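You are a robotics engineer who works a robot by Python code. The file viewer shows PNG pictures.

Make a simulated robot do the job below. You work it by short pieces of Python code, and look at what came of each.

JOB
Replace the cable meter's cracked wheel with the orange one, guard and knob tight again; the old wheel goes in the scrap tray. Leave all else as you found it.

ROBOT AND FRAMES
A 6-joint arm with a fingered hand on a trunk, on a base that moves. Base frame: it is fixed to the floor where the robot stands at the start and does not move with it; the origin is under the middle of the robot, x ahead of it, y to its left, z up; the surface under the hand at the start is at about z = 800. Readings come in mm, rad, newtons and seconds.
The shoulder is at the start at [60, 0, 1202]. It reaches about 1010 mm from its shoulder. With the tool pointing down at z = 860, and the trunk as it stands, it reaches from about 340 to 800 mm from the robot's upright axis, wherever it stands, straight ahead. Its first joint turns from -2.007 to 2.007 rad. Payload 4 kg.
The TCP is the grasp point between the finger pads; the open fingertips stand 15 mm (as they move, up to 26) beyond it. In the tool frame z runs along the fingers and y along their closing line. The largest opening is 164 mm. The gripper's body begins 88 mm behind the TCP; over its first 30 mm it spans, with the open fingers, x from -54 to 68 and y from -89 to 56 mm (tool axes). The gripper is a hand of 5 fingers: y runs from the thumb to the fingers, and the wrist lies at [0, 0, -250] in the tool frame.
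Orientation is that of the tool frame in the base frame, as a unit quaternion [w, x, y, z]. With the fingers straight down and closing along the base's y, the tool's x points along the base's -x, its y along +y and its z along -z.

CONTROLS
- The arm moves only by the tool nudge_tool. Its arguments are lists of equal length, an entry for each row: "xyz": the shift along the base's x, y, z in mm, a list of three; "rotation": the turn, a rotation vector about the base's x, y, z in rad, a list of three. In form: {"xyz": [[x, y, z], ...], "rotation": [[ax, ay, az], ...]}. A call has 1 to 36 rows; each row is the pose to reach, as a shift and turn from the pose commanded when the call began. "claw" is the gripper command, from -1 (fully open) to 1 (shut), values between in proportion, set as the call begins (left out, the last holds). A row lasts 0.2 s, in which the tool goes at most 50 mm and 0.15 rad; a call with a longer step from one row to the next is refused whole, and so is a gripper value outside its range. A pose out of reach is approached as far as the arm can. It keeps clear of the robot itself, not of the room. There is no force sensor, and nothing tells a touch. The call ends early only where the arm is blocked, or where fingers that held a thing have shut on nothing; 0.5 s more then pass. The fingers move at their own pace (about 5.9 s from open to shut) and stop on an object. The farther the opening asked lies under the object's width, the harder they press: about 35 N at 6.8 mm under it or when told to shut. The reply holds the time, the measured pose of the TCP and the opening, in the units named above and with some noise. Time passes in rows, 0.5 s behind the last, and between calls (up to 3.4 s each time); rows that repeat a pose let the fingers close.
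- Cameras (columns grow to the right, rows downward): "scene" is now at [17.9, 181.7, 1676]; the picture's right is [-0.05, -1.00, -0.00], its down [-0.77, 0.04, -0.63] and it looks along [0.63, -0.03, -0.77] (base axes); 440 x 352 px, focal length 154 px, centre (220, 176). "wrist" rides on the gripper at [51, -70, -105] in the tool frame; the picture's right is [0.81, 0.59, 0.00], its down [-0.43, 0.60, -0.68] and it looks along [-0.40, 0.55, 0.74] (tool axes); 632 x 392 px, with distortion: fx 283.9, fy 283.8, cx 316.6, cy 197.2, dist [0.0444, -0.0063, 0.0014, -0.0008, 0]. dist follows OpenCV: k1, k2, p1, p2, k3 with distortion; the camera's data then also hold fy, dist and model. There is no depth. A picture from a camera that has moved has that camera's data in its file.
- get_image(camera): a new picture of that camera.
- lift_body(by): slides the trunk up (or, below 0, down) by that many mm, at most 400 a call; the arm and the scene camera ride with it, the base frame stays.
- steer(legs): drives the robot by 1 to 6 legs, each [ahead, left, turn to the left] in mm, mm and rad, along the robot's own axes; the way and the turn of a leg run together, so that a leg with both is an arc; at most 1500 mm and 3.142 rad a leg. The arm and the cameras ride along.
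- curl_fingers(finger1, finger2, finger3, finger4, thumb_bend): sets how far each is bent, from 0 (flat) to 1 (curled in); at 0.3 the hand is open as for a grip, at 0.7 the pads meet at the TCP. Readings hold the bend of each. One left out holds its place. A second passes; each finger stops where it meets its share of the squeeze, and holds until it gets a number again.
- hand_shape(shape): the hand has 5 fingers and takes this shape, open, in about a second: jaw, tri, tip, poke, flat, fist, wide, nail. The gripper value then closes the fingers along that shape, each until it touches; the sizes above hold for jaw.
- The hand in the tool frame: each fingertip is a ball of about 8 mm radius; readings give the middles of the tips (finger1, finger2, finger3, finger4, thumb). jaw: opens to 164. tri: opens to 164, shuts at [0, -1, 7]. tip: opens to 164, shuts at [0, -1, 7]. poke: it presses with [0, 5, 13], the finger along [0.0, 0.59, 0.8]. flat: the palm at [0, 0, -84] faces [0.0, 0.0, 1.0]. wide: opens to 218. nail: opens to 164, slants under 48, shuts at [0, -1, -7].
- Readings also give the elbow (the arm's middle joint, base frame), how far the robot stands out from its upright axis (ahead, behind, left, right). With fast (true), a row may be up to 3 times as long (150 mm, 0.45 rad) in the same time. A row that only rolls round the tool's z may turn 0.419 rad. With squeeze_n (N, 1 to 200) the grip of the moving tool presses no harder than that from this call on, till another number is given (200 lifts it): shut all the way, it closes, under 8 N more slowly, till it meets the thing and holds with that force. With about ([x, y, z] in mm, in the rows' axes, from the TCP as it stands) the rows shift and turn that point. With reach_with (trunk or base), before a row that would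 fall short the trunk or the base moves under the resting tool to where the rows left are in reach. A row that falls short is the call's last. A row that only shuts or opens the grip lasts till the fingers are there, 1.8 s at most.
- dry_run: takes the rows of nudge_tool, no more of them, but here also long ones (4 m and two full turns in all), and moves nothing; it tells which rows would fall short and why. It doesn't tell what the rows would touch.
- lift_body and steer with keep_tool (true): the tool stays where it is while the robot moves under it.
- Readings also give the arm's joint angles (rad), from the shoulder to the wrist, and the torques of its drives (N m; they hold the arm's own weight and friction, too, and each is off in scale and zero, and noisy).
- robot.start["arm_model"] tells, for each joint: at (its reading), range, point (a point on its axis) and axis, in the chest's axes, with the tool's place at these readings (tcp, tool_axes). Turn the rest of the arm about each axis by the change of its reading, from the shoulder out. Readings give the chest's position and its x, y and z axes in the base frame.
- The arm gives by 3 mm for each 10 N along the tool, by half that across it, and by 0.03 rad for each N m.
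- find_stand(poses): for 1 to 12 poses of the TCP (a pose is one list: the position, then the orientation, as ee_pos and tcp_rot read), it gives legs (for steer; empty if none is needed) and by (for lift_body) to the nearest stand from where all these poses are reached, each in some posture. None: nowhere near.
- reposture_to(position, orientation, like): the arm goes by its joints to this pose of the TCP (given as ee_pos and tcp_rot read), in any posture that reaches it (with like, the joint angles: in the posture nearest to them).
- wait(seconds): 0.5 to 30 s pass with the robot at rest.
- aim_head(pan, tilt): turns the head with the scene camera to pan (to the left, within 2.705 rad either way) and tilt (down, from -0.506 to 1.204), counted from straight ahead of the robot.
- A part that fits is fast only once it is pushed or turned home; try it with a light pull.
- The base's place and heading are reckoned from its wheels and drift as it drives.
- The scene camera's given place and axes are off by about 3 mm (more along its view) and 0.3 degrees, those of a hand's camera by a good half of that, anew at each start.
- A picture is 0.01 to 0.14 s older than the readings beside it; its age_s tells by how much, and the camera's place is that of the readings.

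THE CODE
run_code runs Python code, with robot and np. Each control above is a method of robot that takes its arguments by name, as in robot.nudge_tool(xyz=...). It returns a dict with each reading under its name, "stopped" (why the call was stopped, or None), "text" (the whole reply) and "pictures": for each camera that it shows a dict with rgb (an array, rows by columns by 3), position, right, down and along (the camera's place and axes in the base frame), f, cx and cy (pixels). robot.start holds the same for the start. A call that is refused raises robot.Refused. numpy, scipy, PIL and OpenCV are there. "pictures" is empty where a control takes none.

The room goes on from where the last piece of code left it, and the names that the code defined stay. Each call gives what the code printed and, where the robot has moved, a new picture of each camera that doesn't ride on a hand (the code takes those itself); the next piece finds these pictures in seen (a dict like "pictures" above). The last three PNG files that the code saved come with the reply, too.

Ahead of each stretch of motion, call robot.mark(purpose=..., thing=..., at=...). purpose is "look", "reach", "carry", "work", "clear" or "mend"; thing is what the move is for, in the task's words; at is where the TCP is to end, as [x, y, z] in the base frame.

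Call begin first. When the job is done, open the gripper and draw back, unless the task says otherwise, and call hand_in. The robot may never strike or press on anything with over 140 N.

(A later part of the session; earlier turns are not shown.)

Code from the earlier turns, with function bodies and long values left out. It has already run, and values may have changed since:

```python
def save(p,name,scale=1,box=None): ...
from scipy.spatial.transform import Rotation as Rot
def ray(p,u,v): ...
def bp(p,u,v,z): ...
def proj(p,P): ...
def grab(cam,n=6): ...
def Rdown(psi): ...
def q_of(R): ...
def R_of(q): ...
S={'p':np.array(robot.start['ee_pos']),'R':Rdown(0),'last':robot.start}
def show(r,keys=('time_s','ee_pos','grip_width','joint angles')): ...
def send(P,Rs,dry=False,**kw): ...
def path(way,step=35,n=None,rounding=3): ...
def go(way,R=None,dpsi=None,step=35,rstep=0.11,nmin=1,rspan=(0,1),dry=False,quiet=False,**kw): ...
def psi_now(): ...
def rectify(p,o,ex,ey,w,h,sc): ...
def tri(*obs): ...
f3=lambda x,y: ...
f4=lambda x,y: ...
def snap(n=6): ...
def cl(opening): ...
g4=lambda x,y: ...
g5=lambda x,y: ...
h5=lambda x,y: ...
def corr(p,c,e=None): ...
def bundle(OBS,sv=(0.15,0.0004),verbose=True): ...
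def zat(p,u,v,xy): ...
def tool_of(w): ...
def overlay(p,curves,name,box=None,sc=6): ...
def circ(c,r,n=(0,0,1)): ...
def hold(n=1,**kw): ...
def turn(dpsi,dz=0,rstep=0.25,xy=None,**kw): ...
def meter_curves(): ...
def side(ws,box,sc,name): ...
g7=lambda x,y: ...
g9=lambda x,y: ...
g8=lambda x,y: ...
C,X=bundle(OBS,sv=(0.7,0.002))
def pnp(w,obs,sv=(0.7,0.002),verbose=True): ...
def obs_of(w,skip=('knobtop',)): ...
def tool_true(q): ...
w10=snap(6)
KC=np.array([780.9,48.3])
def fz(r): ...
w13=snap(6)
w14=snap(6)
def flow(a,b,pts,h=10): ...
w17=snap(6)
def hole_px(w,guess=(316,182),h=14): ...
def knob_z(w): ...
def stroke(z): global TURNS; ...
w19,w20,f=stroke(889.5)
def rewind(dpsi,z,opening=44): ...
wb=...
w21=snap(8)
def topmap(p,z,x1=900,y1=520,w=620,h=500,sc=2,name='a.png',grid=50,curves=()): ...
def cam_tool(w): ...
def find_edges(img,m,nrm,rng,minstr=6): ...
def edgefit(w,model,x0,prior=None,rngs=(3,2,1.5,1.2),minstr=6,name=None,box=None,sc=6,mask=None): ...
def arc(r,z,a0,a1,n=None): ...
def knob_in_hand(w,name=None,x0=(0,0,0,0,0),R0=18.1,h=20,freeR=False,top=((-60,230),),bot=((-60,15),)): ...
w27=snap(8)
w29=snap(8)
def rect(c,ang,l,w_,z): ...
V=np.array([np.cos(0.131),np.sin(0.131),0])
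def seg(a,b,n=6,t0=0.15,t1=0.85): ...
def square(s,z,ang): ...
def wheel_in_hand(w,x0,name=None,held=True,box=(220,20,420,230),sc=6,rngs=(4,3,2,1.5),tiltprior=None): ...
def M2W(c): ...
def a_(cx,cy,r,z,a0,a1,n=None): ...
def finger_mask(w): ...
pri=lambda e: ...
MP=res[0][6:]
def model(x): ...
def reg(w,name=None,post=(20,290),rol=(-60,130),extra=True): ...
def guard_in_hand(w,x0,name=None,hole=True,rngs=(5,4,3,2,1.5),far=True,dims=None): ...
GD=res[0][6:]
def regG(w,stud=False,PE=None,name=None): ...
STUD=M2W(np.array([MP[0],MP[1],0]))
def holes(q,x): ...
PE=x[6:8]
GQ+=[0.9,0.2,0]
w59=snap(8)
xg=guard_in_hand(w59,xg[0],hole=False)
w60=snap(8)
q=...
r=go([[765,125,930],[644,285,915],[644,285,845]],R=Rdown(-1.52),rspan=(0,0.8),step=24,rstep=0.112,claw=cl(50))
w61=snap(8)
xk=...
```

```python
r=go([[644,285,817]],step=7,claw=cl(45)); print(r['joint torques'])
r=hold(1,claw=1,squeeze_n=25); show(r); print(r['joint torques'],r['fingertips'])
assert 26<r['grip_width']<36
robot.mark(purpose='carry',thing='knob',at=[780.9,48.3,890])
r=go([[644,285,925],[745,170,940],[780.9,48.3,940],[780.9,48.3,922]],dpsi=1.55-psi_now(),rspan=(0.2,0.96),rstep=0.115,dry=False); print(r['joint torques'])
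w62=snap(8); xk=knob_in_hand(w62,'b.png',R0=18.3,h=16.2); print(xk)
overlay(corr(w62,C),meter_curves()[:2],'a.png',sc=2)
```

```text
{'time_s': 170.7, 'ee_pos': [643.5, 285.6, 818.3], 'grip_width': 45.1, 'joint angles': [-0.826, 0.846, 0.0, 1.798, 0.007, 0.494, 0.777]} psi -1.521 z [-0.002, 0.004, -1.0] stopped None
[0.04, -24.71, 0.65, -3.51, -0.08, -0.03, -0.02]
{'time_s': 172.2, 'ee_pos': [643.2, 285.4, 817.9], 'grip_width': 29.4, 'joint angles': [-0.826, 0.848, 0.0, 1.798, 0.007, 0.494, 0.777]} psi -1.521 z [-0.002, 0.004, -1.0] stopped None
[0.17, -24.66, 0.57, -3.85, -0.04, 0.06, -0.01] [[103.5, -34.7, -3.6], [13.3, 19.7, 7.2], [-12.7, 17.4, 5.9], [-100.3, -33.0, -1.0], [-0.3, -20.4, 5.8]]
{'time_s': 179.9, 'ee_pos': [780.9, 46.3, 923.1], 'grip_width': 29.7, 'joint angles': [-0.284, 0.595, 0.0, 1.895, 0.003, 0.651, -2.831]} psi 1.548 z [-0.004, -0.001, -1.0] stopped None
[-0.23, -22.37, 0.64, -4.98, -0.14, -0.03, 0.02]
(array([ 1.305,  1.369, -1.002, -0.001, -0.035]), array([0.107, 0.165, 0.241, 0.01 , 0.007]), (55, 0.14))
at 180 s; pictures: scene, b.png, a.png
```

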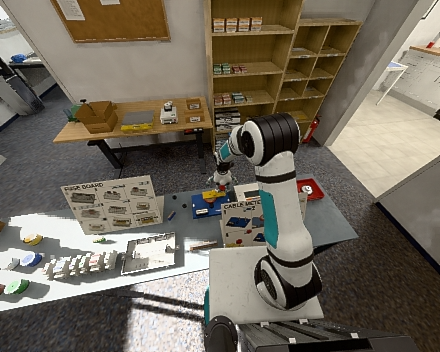

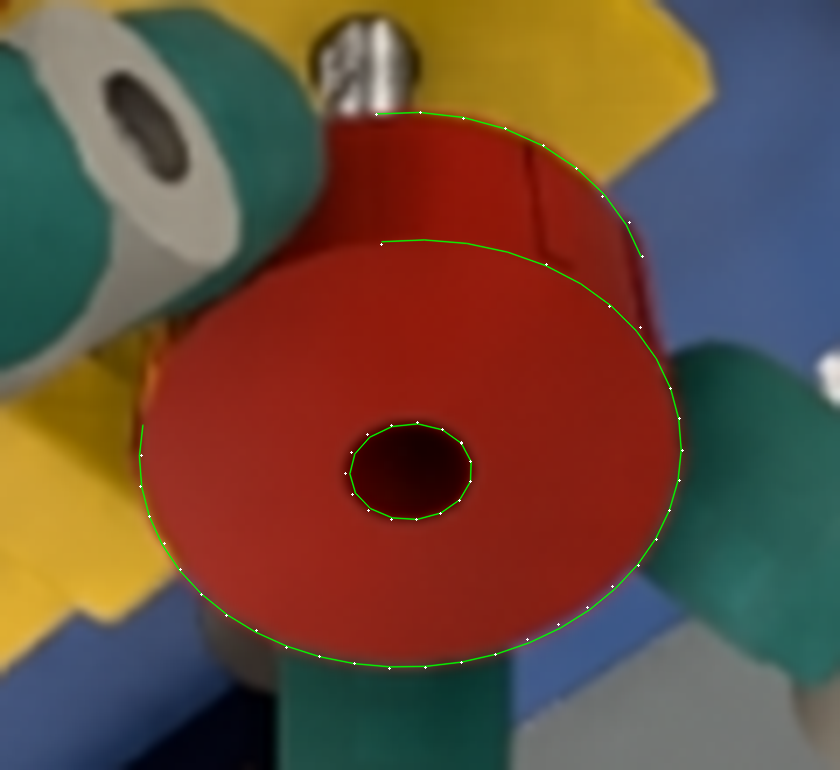

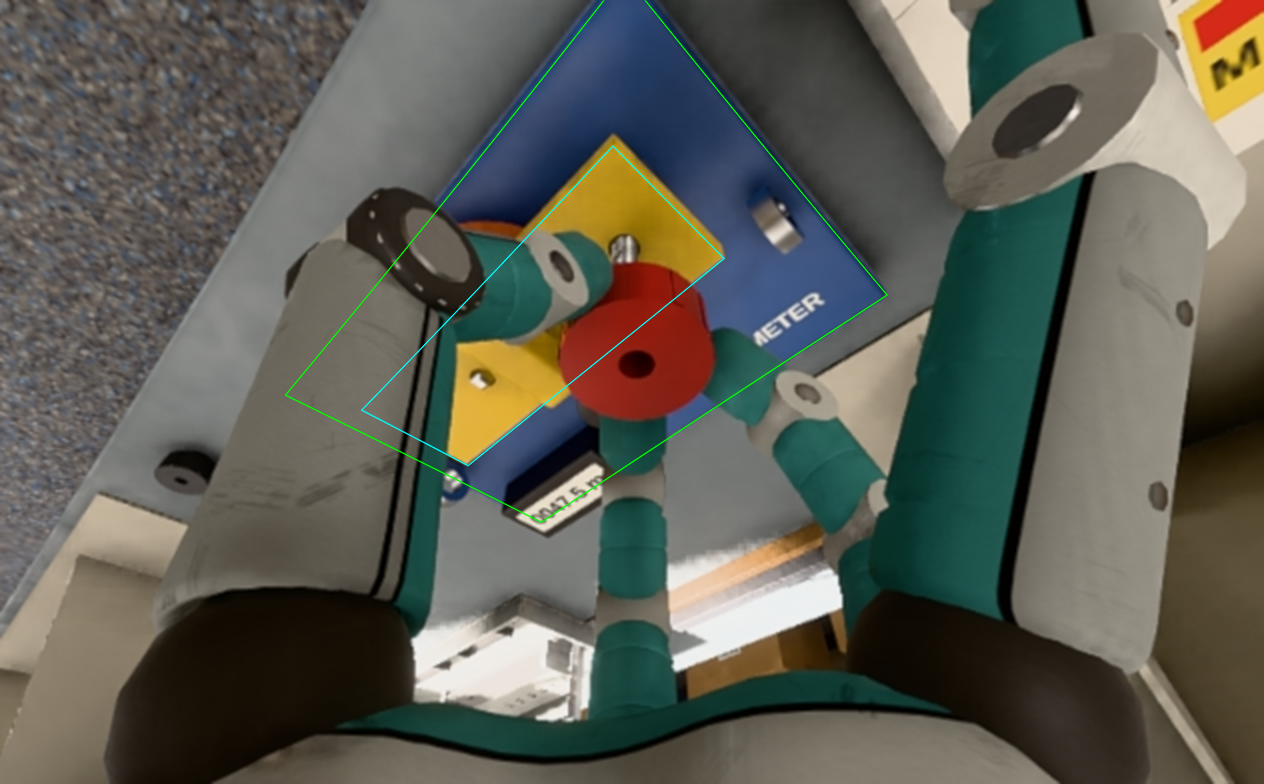

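```python
def regK(w,PK=None,knob=None,studvis=False,name=None):
    sx,sy=MP[:2]; gy=sy-GD[3]; L=GD[0]; zg=867.0
    def model(x):
        q=corr(w,C,x[:6]); pb,prt,pf,gb,gr,gf=x[6:12] if PK is None else PK
        cs=[seg([pb,-108,815.5],[pb,-20,815.5],10,0,1),seg([20,prt,815.5],[-105,prt,815.5],12,0,1),seg([pf,-115,815.5],[pf,-75,815.5],8,0,1),
            seg([gb,gy-L+2,zg-6],[gb,gy-L+16,zg-6],6,0,1),seg([21,gr,zg-6],[-20,gr,zg-6],10,0,1),seg([gf,gy-L+1,zg],[gf,gy-L+9,zg],4,0,1),seg([gf,gy+L-3,zg],[gf,gy+25,zg],8,0,1)]
        if studvis: cs+=[a_(sx,sy,4.82,zg,-130,40,10)]
        out=[proj(q,M2W(c)) for c in cs]
        if knob is not None: out+=[proj(q,M2W(c)) for c in [a_(sx,sy,18.3,x[-1],-260,-40),a_(sx,sy,4.15,x[-1],0,360,16),a_(sx,sy,18.3,x[-1]-16.2,-110,-40)]]
        return out
    x0=np.r_[np.zeros(6),45,-120.5,-115.5,24,gy-L,-24] if PK is None else np.zeros(6)
    if knob is not None: x0=np.r_[x0,knob]
    res=edgefit(w,model,x0,prior=pri,name=name,box=(190,0,480,280),sc=4,rngs=(4,3,2,1.5)); print(res[0],res[2])
    return corr(w,C,res[0][:6]),res[0]
PKs=[regK(w,knob=z,name='a.png')[1][6:12] for w,z in((w10,887.5),(w13,888.3),(w14,888.3),(w17,889.2),(w20,890))]
PK=np.median(PKs,0)
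def koff(q,x):
    pt,Rt=tool_true(q); Rk=Rot.from_rotvec([x[3],x[4],0]); a=pt+Rt.apply(x[:3])-STUD; b=pt+Rt.apply(x[:3]+Rk.apply([0,0,16.2]))-STUD
    print('tool',pt,'top',a,'bottom',b); return a,b
q,_=regK(w21,PK,studvis=True); koff(q,knob_in_hand(w21,R0=18.3,h=16.2)[0])
q,_=regK(wb,PK); koff(q,knob_in_hand(wb,R0=18.3,h=16.2)[0])
q,_=regK(w62,PK); koff(q,xk[0])
q,_=regK(w62,PK,studvis=True,name='b.png'); ka,kb=koff(q,xk[0])
```

```text
[   0.431    0.316    0.      -0.001   -0.      -0.002   45.721 -121.526
 -115.883   25.425  -96.727  -23.299  887.515] (101, 0.1)
[  -0.138    0.235    0.002   -0.001    0.      -0.002   45.833 -121.602
 -115.868   25.661  -96.763  -23.134  888.467] (96, 0.1)
[   0.363    0.968    0.001   -0.      -0.      -0.      45.682 -121.157
 -116.519   25.238  -96.358  -23.875  889.557] (95, 0.1)
[  -0.14     0.153    0.      -0.       0.       0.      45.619 -121.074
 -117.135   25.15   -96.144  -24.291  891.143] (103, 0.1)
[   0.335    0.289    0.      -0.001   -0.      -0.002   45.567 -122.492
 -116.605   25.16   -96.347  -23.791  891.788] (102, 0.11)
[ 0.621  0.28   1.41  -0.     0.002 -0.001] (62, 0.11)
tool [781.268  48.797 931.474] top [  1.137  -0.89  932.318] bottom [  1.029  -0.217 916.132]
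[ 0.153  0.228  0.566 -0.003 -0.001 -0.001] (53, 0.11)
tool [780.998  48.725 893.724] top [  0.633  -0.971 894.817] bottom [  0.514  -0.362 878.629]
[ 1.019  0.768  0.853 -0.001  0.001  0.   ] (53, 0.1)
tool [780.916  46.597 923.19 ] top [ -0.975  -3.176 924.201] bottom [ -1.051  -2.636 908.01 ]
[ 1.087  0.782  0.858 -0.001  0.002  0.001] (61, 0.1)
tool [780.954  46.594 923.207] top [ -0.937  -3.179 924.218] bottom [ -1.015  -2.639 908.027]
at 180 s; pictures: a.png, b.png
```

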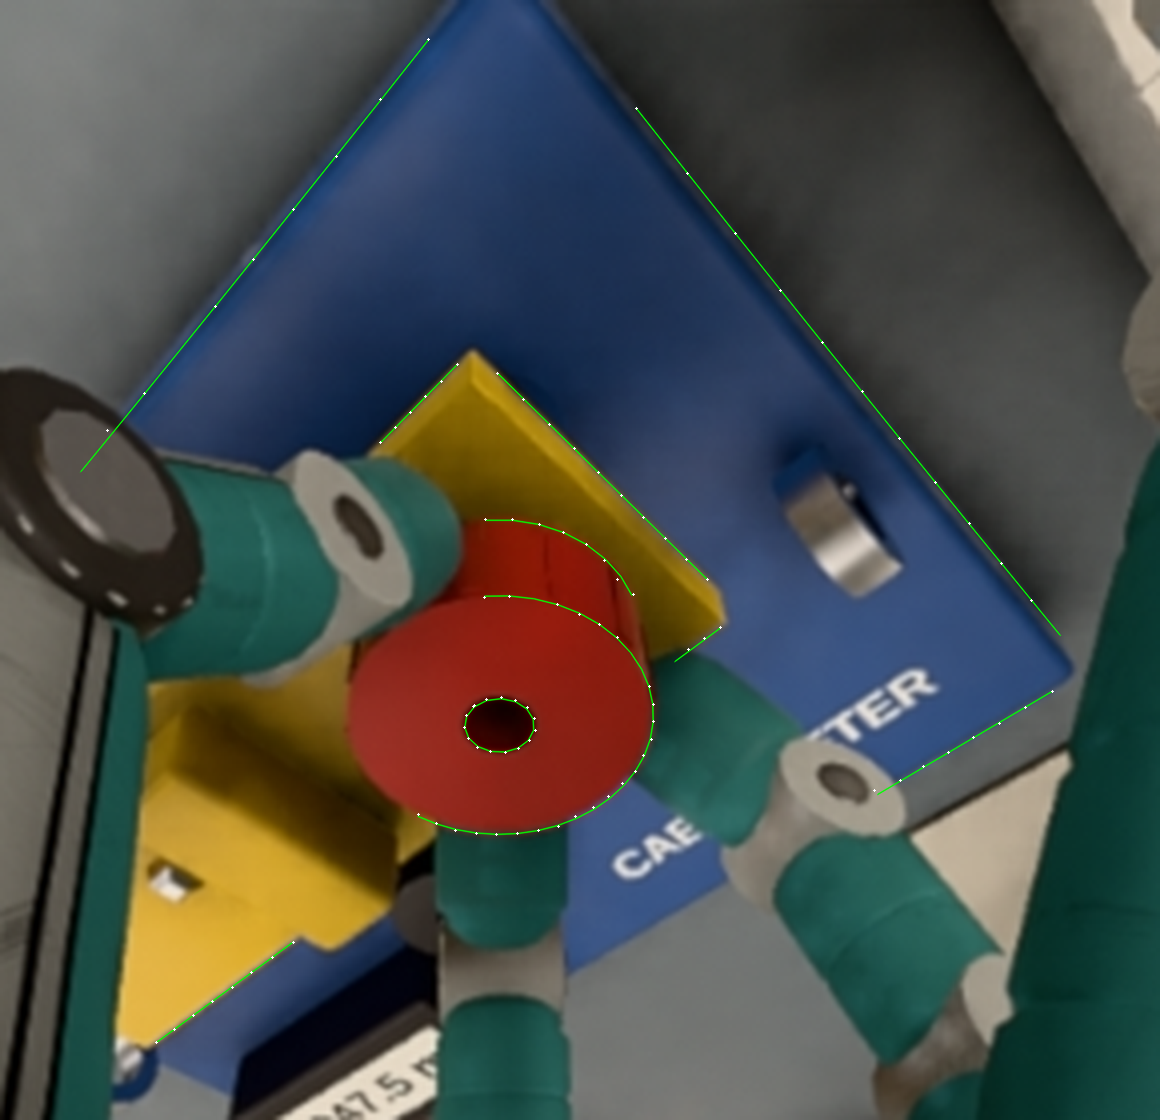

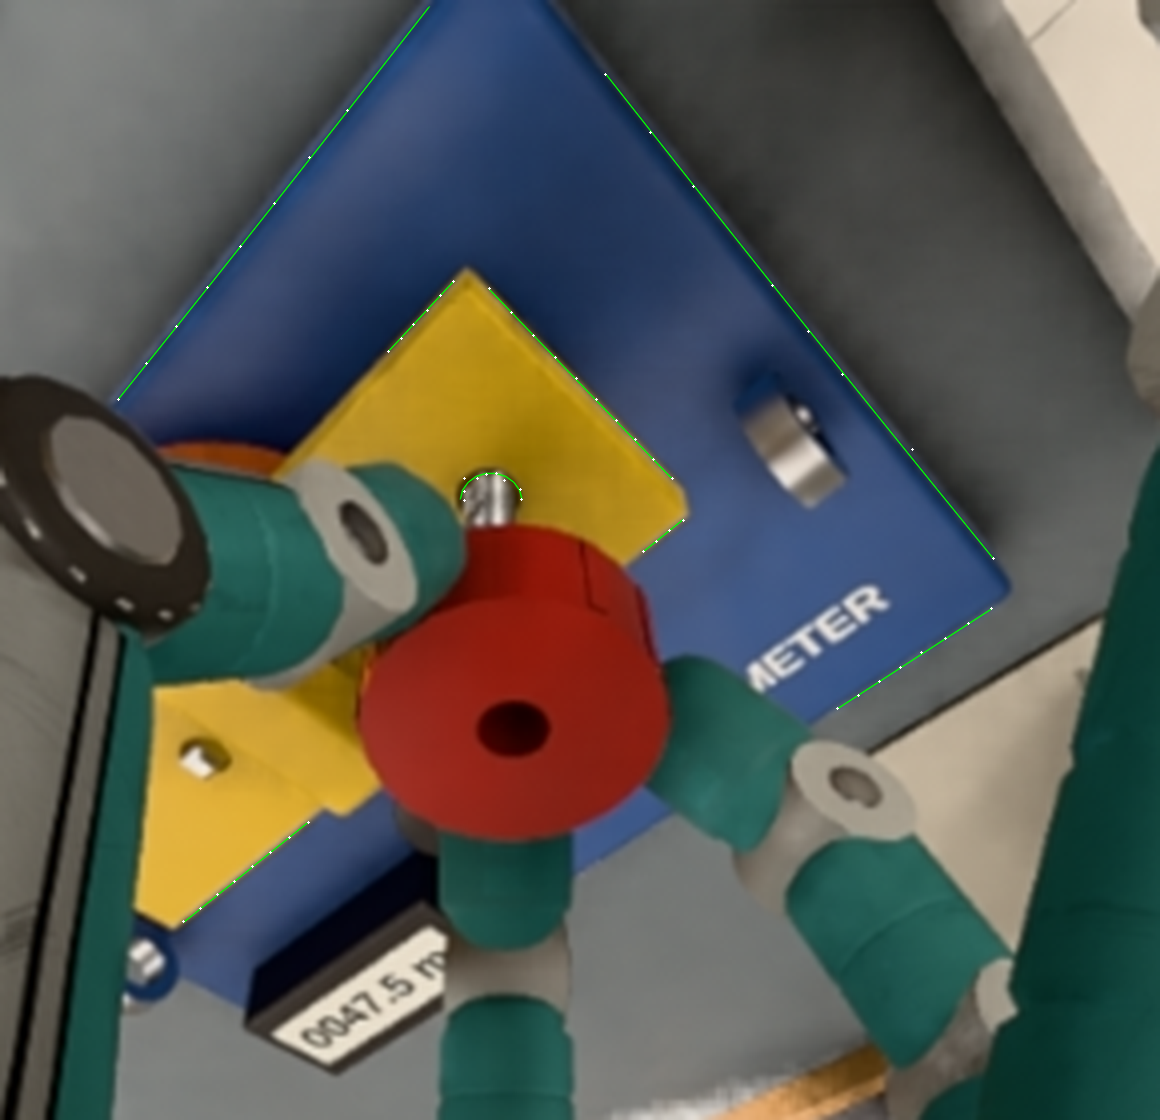

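```python
KQ=np.array([782.0,50.2,0])
r=go([KQ+[0,0,912],KQ+[0,0,901]],step=5); print(r['joint torques'])
w63=snap(8); xk=knob_in_hand(w63,R0=18.3,h=16.2); print(xk[0]); q,_=regK(w63,PK,name='b.png'); ka,kb=koff(q,xk[0])
```

```text
{'time_s': 181.4, 'ee_pos': [780.2, 49.8, 902.4], 'grip_width': 29.6, 'joint angles': [-0.291, 0.642, 0.0, 1.883, 0.003, 0.616, -2.824]} psi 1.548 z [-0.001, -0.001, -1.0] stopped None
[0.17, -23.21, 0.62, -4.6, -0.09, -0.06, -0.01]
[ 1.192  1.187 -1.164  0.    -0.033]
[ 1.     0.209  1.286 -0.001  0.001 -0.   ] (57, 0.1)
tool [781.974  49.84  901.924] top [  0.266   0.174 903.093] bottom [  0.216   0.729 886.903]
at 181 s; pictures: scene, b.png
```

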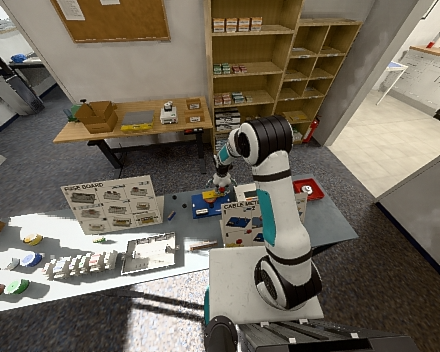

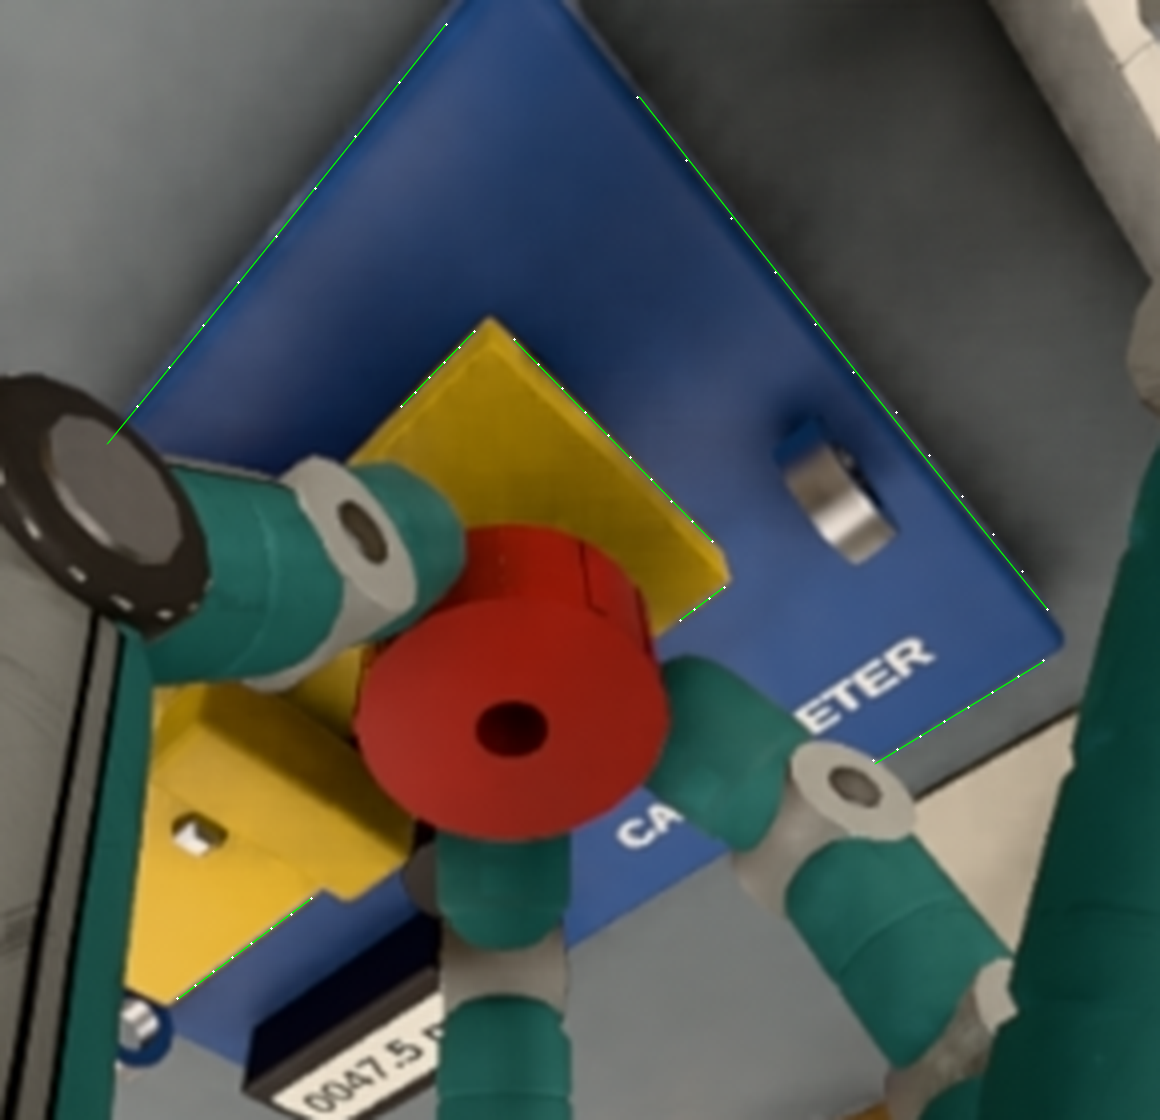

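```python
KQ+=[0,-0.7,0]
r=go([KQ+[0,0,900],KQ+[0,0,893.5]],step=1.5); print(r['joint torques'],fz(r))
w64=snap(8); xk=knob_in_hand(w64,R0=18.3,h=16.2); print(xk[0]); q,_=regK(w64,PK); ka,kb=koff(q,xk[0])
if fz(r)<2.5 and kb[2]<881:
    r=go([KQ+[0,0,887.5]],step=1.5); print(r['joint torques'],fz(r))
    w65=snap(8); xk=knob_in_hand(w65,R0=18.3,h=16.2); print(xk[0]); q,_=regK(w65,PK,name='b.png'); ka,kb=koff(q,xk[0])
```

```text
{'time_s': 183.1, 'ee_pos': [781.9, 48.6, 894.7], 'grip_width': 30.2, 'joint angles': [-0.288, 0.656, 0.0, 1.883, 0.003, 0.602, -2.827]} psi 1.548 z [-0.001, -0.001, -1.0] stopped None
[0.31, -23.09, 0.71, -4.5, -0.09, 0.03, -0.02] -0.5495049504950492
[ 0.98   0.881 -1.366  0.001 -0.029]
[ 0.522  0.258  0.39  -0.002  0.     0.002] (52, 0.12)
tool [781.754  48.695 895.277] top [  0.357  -0.762 896.647] bottom [  0.349  -0.318 880.453]
{'time_s': 184.4, 'ee_pos': [782.4, 49.0, 889.1], 'grip_width': 29.8, 'joint angles': [-0.29, 0.67, 0.0, 1.876, 0.003, 0.597, -2.827]} psi 1.548 z [-0.004, -0.001, -1.0] stopped None
[1.02, -20.35, 0.56, -4.96, -0.31, -0.8, -0.01] 6.930693069306928
[ 0.651  1.481 -1.694  0.011 -0.011]
[ 1.616  1.017  1.096 -0.002  0.001  0.   ] (51, 0.12)
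tool [781.954  49.084 890.461] top [ -0.033  -0.032 892.161] bottom [  0.102   0.121 875.962]
at 184 s; pictures: scene, b.png
```

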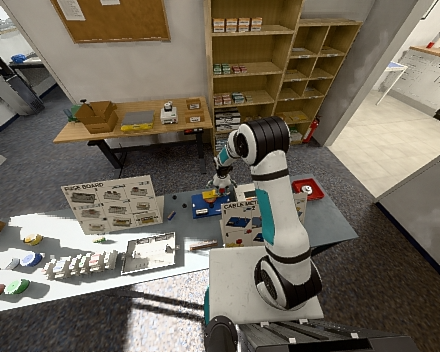

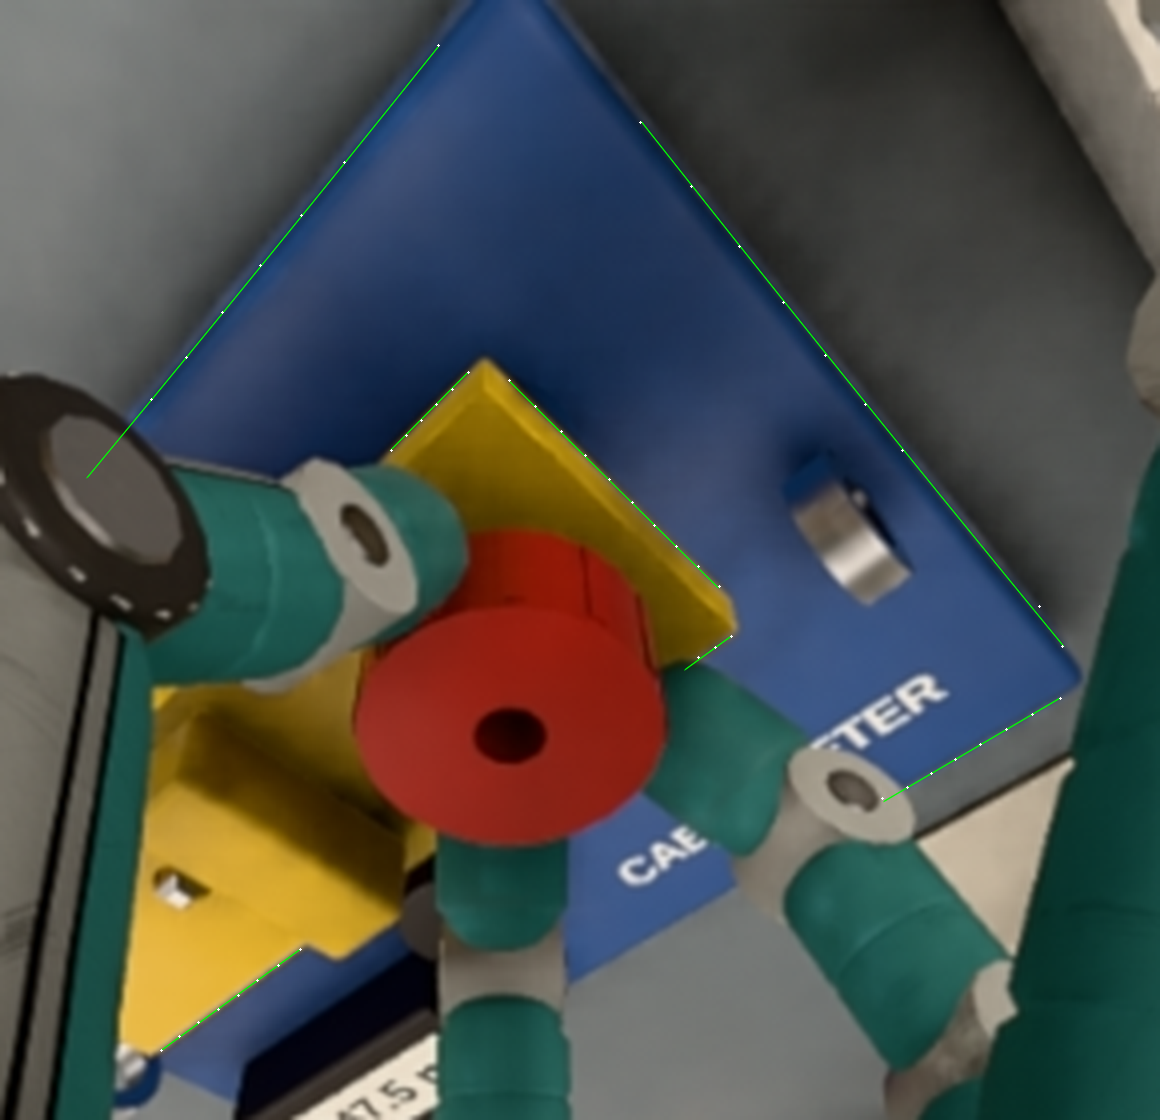

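```python
robot.mark(purpose='work',thing='knob',at=[780.9,48.3,885])
def screw(dpsi,z1,rstep=0.36,**kw):
    n=int(np.ceil(abs(dpsi)/rstep)); p0=S['p'].copy(); P=[]
    for i in range(1,n+1):
        f=min(1,i/min(5,n)); P.append(np.r_[p0[:2]+(KC-p0[:2])*f,p0[2]+(z1-p0[2])*i/n])
    r=send(P,[np.array([0,0,dpsi*i/n]) for i in range(1,n+1)],**kw); show(r); print(r['joint torques'],'fz %.1f'%fz(r)); return r
r=screw(-5.65,887.0,rstep=0.3); IN=5.65
w66=snap(6); print(knob_in_hand(w66,R0=18.3,h=16.2)[0])
r=rewind(5.65,889.5)
w67=snap(8); q,x=regK(w67,PK,knob=891.2)
side([w65,w66,w67],(270,115,370,220),5,'b.png')
```

```text
{'time_s': 188.7, 'ee_pos': [779.7, 48.9, 888.9], 'grip_width': 30.9, 'joint angles': [-0.288, 0.668, 0.0, 1.883, 0.005, 0.59, 2.819]} psi 2.181 z [-0.003, -0.001, -1.0] stopped None
[2.45, -20.91, 0.6, -4.45, -0.77, 0.16, -0.06] fz 3.4
[ 0.349  0.893 -1.25   0.006 -0.008]
open [781.5, 50.2, 891.1] [0.23, -22.93, 0.49, -4.44, -0.16, -0.09, 0.01]
[  0.422   0.58    1.225  -0.001   0.001  -0.001 891.022] (101, 0.19)
at 194 s; pictures: scene, b.png
```

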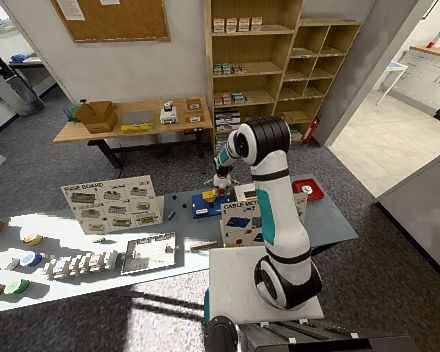

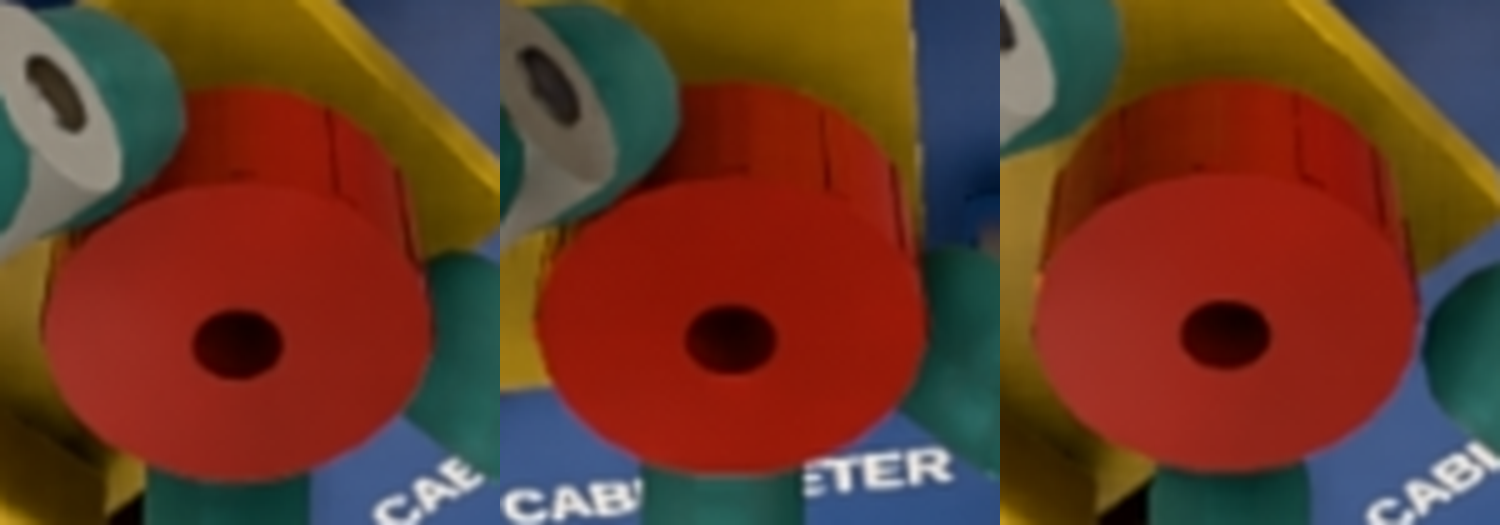

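```python
z=889.5
for i in range(3):
    r=hold(1,claw=1,squeeze_n=15); print(r['grip_width'],r['joint torques'])
    r=screw(-5.65,z-1.6,rstep=0.38); IN+=5.65; z-=1.1
    wb2=snap(4)
    if abs(r['joint torques'][6])>0.15 or r['stopped']: print('torque'); break
    r=rewind(5.65,z)
    wa2=snap(8); q,x=regK(wa2,PK,knob=z+1.5); print('turns in',IN/2/np.pi,'knob z',x[-1])
side([wb2,wa2],(250,80,430,260),4,'b.png')
```

```text
30.8 [0.45, -23.36, 0.65, -4.2, -0.1, 0.22, 0.0]
{'time_s': 198.8, 'ee_pos': [781.7, 48.7, 888.4], 'grip_width': 30.1, 'joint angles': [-0.288, 0.668, 0.0, 1.881, 0.002, 0.59, 2.824]} psi 2.181 z [0.0, 0.0, -1.0] stopped None
[0.98, -22.15, 0.56, -4.46, -0.28, 0.28, 0.03] fz 0.7
open [781.1, 49.1, 888.7] [-0.71, -22.34, 0.8, -4.76, -0.06, 0.06, -0.03]
[  0.03   -0.407   0.55   -0.001  -0.      0.001 889.787] (102, 0.2)
turns in 1.7984508569384174 knob z 889.7874772616113
28.7 [0.49, -22.95, 0.74, -4.28, -0.13, 0.03, -0.02]
{'time_s': 209.1, 'ee_pos': [781.6, 48.0, 888.1], 'grip_width': 28.4, 'joint angles': [-0.286, 0.67, 0.0, 1.881, 0.007, 0.59, 2.82]} psi 2.179 z [-0.004, 0.002, -1.0] stopped None
[0.77, -22.88, 0.69, -4.11, -0.06, 0.01, -0.02] fz -0.1
open [780.0, 47.9, 887.5] [0.11, -22.58, 0.7, -4.33, -0.12, -0.1, 0.03]
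[  0.314   0.858   1.118  -0.001   0.      0.001 888.891] (92, 0.14)
turns in 2.6976762854076264 knob z 888.8909814240184
29.4 [-0.21, -23.17, 0.59, -4.85, -0.04, -0.19, -0.06]
{'time_s': 219.6, 'ee_pos': [781.8, 47.9, 885.3], 'grip_width': 29.6, 'joint angles': [-0.286, 0.675, 0.0, 1.881, 0.003, 0.586, 2.817]} psi 2.184 z [-0.004, 0.0, -1.0] stopped None
[-0.44, -24.09, 0.61, -4.78, 0.02, 0.18, -0.05] fz -2.9
open [779.8, 48.0, 885.4] [-0.04, -23.01, 0.65, -4.81, -0.08, 0.04, -0.01]
[  0.578   0.158   0.099  -0.001  -0.001   0.002 887.81 ] (91, 0.19)
turns in 3.596901713876835 knob z 887.8104638530141
at 225 s; pictures: scene, b.png
```

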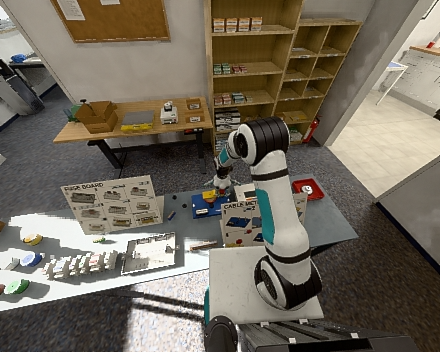

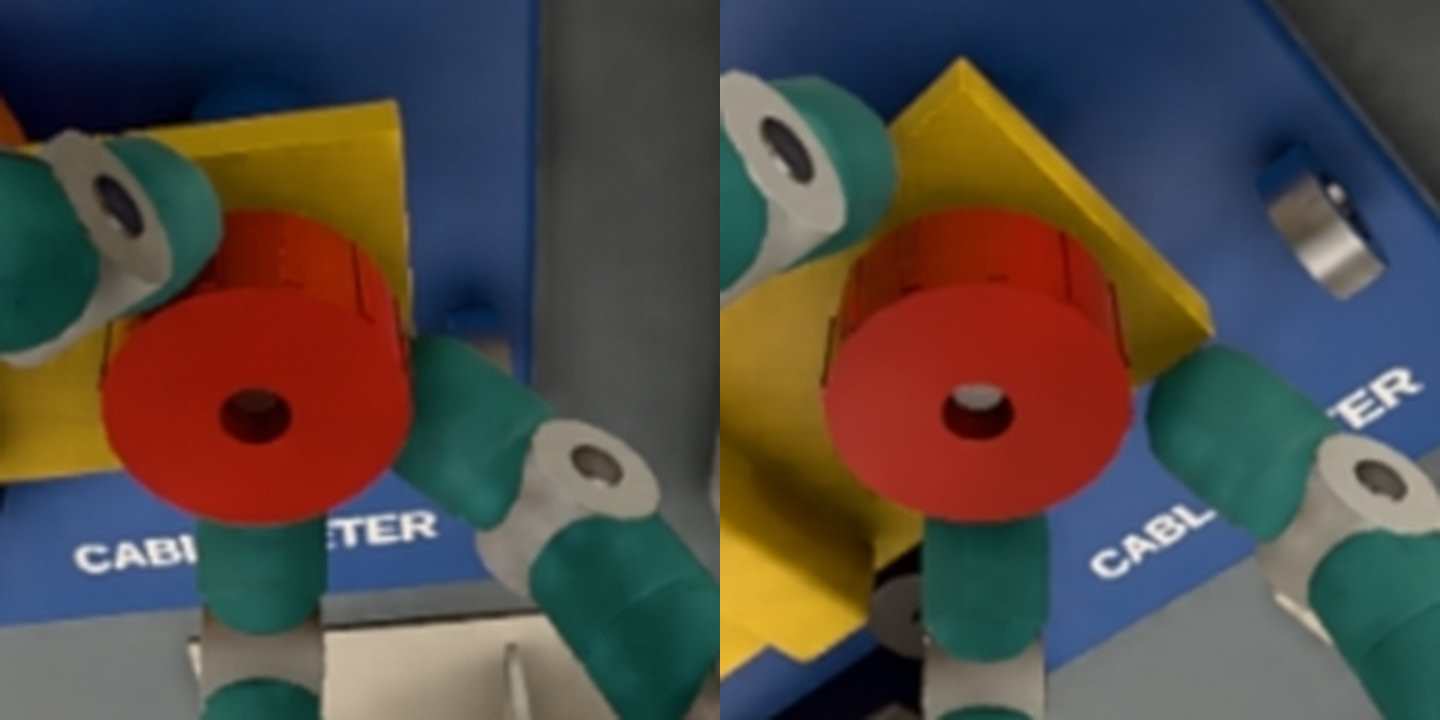

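```python
r=hold(1,claw=1,squeeze_n=10); print(r['grip_width'],r['joint torques'])
seq=[snap(6)]; done=0
for i in range(5):
    r=screw(-1.13,S['p'][2]-0.3,rstep=0.23); IN+=1.13; done+=1.13
    seq.append(snap(6))
    if abs(r['joint torques'][6])>0.15 or r['stopped']: print('torque'); break
print(IN/2/np.pi,done)
side(seq[-3:],(270,115,370,220),5,'b.png'); overlay(corr(seq[-1],C),meter_curves(),'a.png',sc=2)
```

```text
28.8 [-0.41, -23.23, 0.76, -4.67, 0.02, -0.08, -0.01]
{'time_s': 228.0, 'ee_pos': [780.5, 48.4, 886.2], 'grip_width': 28.8, 'joint angles': [-0.288, 0.675, 0.0, 1.881, 0.0, 0.586, -1.691]} psi 0.417 z [-0.004, -0.003, -1.0] stopped None
[1.03, -23.61, 0.7, -5.79, -0.47, -0.82, -0.09] fz 0.5
{'time_s': 229.3, 'ee_pos': [781.0, 49.1, 885.2], 'grip_width': 29.0, 'joint angles': [-0.288, 0.675, 0.0, 1.883, 0.002, 0.581, -0.562]} psi -0.715 z [0.002, -0.001, -1.0] stopped None
[2.96, -23.34, 0.62, -5.43, -0.69, -0.35, 0.06] fz -0.1
{'time_s': 230.8, 'ee_pos': [781.8, 49.2, 884.2], 'grip_width': 29.3, 'joint angles': [-0.288, 0.675, 0.0, 1.881, 0.003, 0.581, 0.562]} psi -1.842 z [0.0, 0.003, -1.0] stopped None
[1.53, -23.03, 0.56, -3.37, -0.25, 0.92, 0.18] fz -2.6
torque
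4.13643697095836 3.3899999999999997
at 231 s; pictures: scene, b.png, a.png
```

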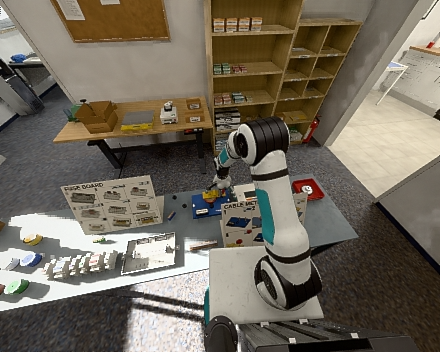

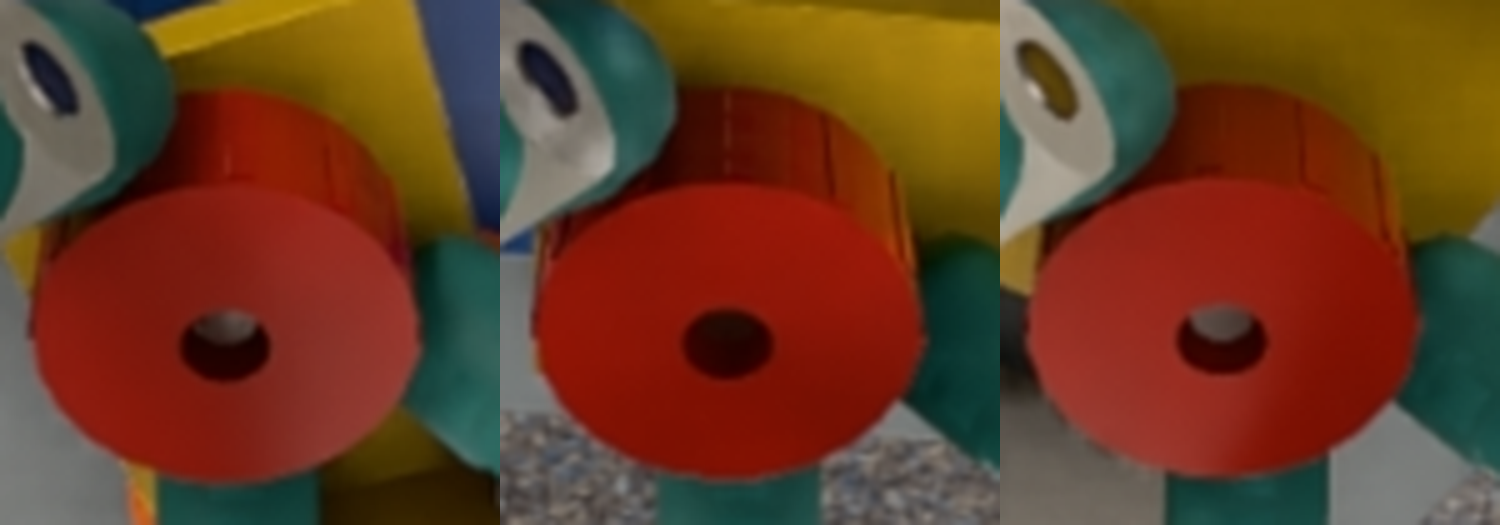

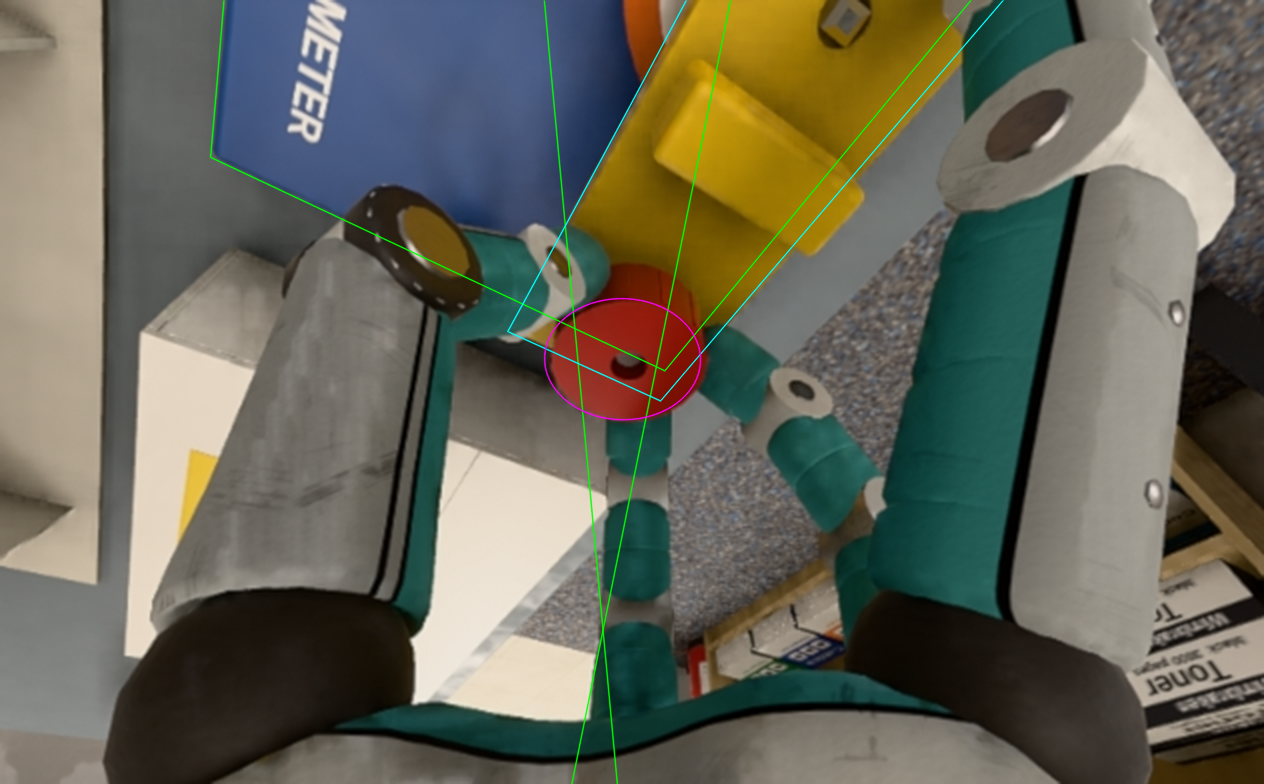

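```python
r=hold(2,claw=1,squeeze_n=35); print(r['grip_width'],r['joint torques'])
seq2=[snap(6)]
for i in range(2):
    r=screw(-0.15,S['p'][2],rstep=0.05); seq2.append(snap(6))
    if abs(r['joint torques'][6])>0.7 or r['stopped']: break
side(seq2[-3:],(270,115,370,220),5,'b.png')
def mc():
    pFL=X['pFR']+X['pBL']-X['pBR']
    return [np.linspace(X['pBR'],X['pFR'],20),np.linspace(X['pFR'],X['pFR']*0.6+pFL*0.4,20),np.linspace(X['gFR'],X['gFL'],20),np.linspace(X['gBR'],X['gBL'],20),np.linspace(X['pBR'],X['pBL']*.6+X['pBR']*.4,20)]
overlay(corr(seq2[-1],C),mc(),'a.png',sc=2)
```

```text
29.8 [2.82, -23.59, 0.75, -3.67, -0.55, 0.96, 0.22]
{'time_s': 232.5, 'ee_pos': [782.3, 49.0, 884.5], 'grip_width': 29.8, 'joint angles': [-0.29, 0.674, 0.0, 1.885, 0.0, 0.576, 0.71]} psi -1.987 z [0.006, -0.001, -1.0] stopped None
[1.5, -25.12, 0.74, -4.03, -0.23, 1.1, 0.2] fz -7.2
{'time_s': 233.5, 'ee_pos': [782.3, 48.6, 884.3], 'grip_width': 29.8, 'joint angles': [-0.291, 0.677, 0.0, 1.881, -0.003, 0.581, 0.862]} psi -2.136 z [0.001, -0.002, -1.0] stopped None
[-0.03, -23.98, 0.81, -3.95, 0.31, 0.83, 0.36] fz -4.3
at 233 s; pictures: scene, b.png, a.png
```

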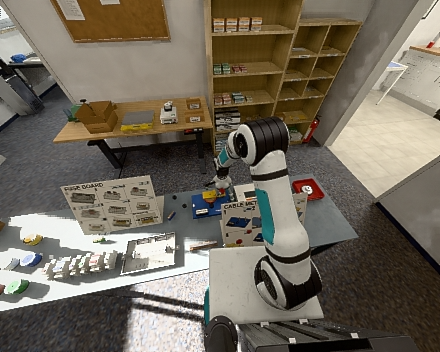

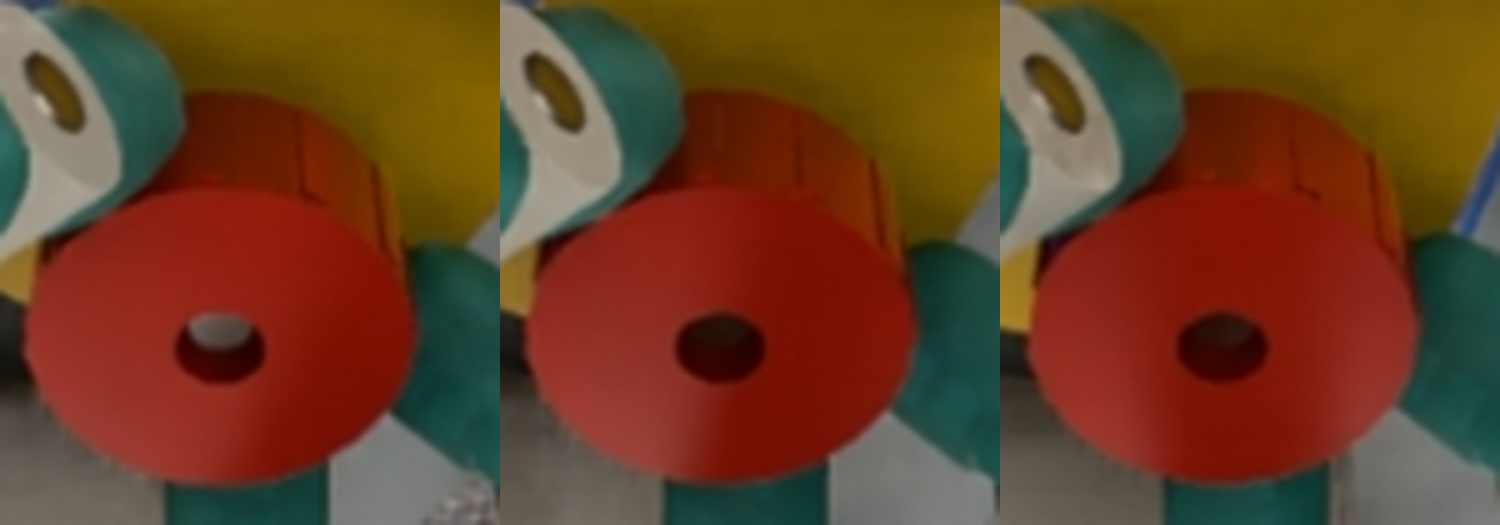

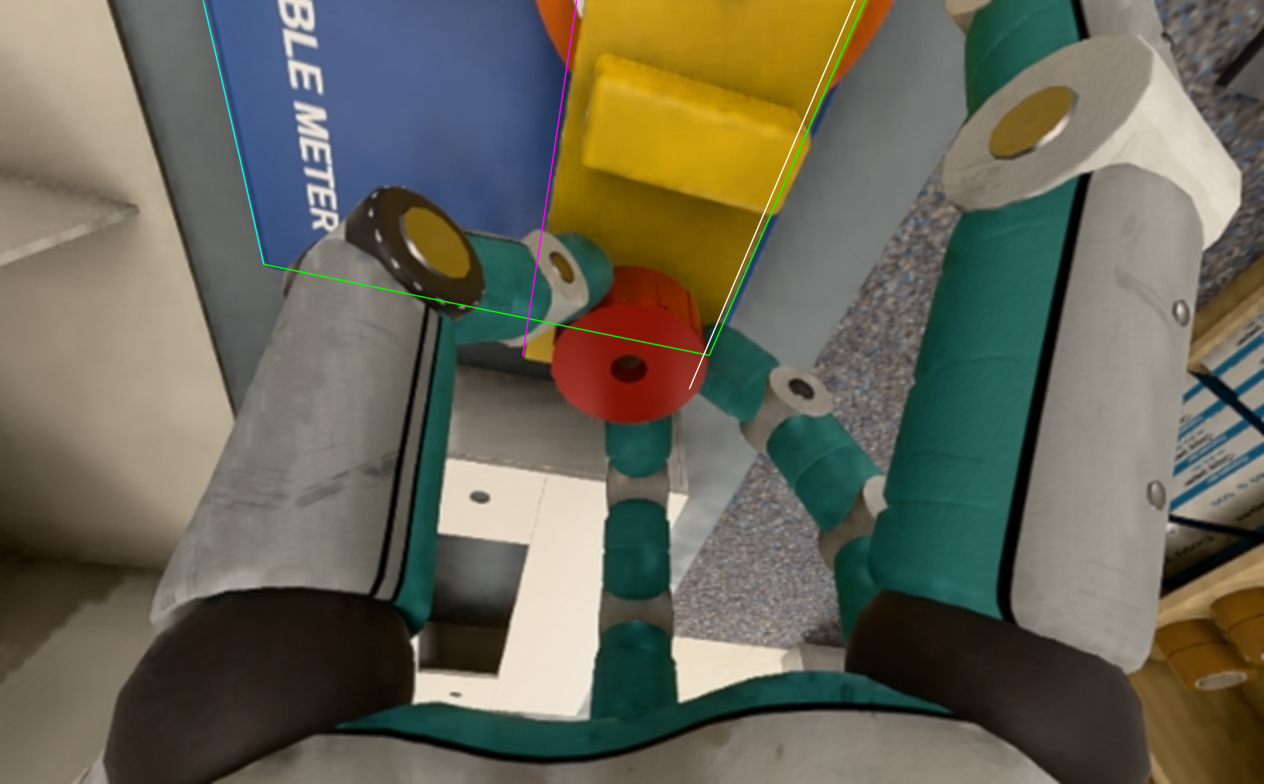

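```python
for i in range(3):
    r=screw(-0.15,S['p'][2]-0.2,rstep=0.05); seq2.append(snap(6))
    if abs(r['joint torques'][6])>0.62 or r['stopped']: break
side(seq2[-4:],(275,120,365,220),4,'b.png')
overlay(corr(seq2[-1],C),mc(),'a.png',sc=2)
```

```text
{'time_s': 235.2, 'ee_pos': [780.0, 47.9, 884.9], 'grip_width': 29.7, 'joint angles': [-0.29, 0.675, 0.0, 1.885, 0.0, 0.578, 1.002]} psi -2.277 z [0.001, -0.002, -1.0] stopped None
[2.4, -25.32, 0.44, -4.96, -0.12, 0.3, 0.35] fz -5.6
{'time_s': 236.1, 'ee_pos': [780.3, 48.5, 885.0], 'grip_width': 29.7, 'joint angles': [-0.291, 0.675, 0.0, 1.885, -0.009, 0.579, 1.157]} psi -2.424 z [0.002, -0.006, -1.0] stopped None
[1.25, -25.95, 0.81, -6.43, 0.02, -0.52, 0.33] fz -4.9
{'time_s': 237.1, 'ee_pos': [780.1, 48.5, 885.0], 'grip_width': 29.7, 'joint angles': [-0.29, 0.675, 0.0, 1.885, -0.003, 0.579, 1.299]} psi -2.572 z [-0.0, -0.006, -1.0] stopped None
[3.39, -24.65, 0.58, -6.0, -0.14, -0.43, 0.46] fz -2.5
at 237 s; pictures: scene, b.png, a.png
```

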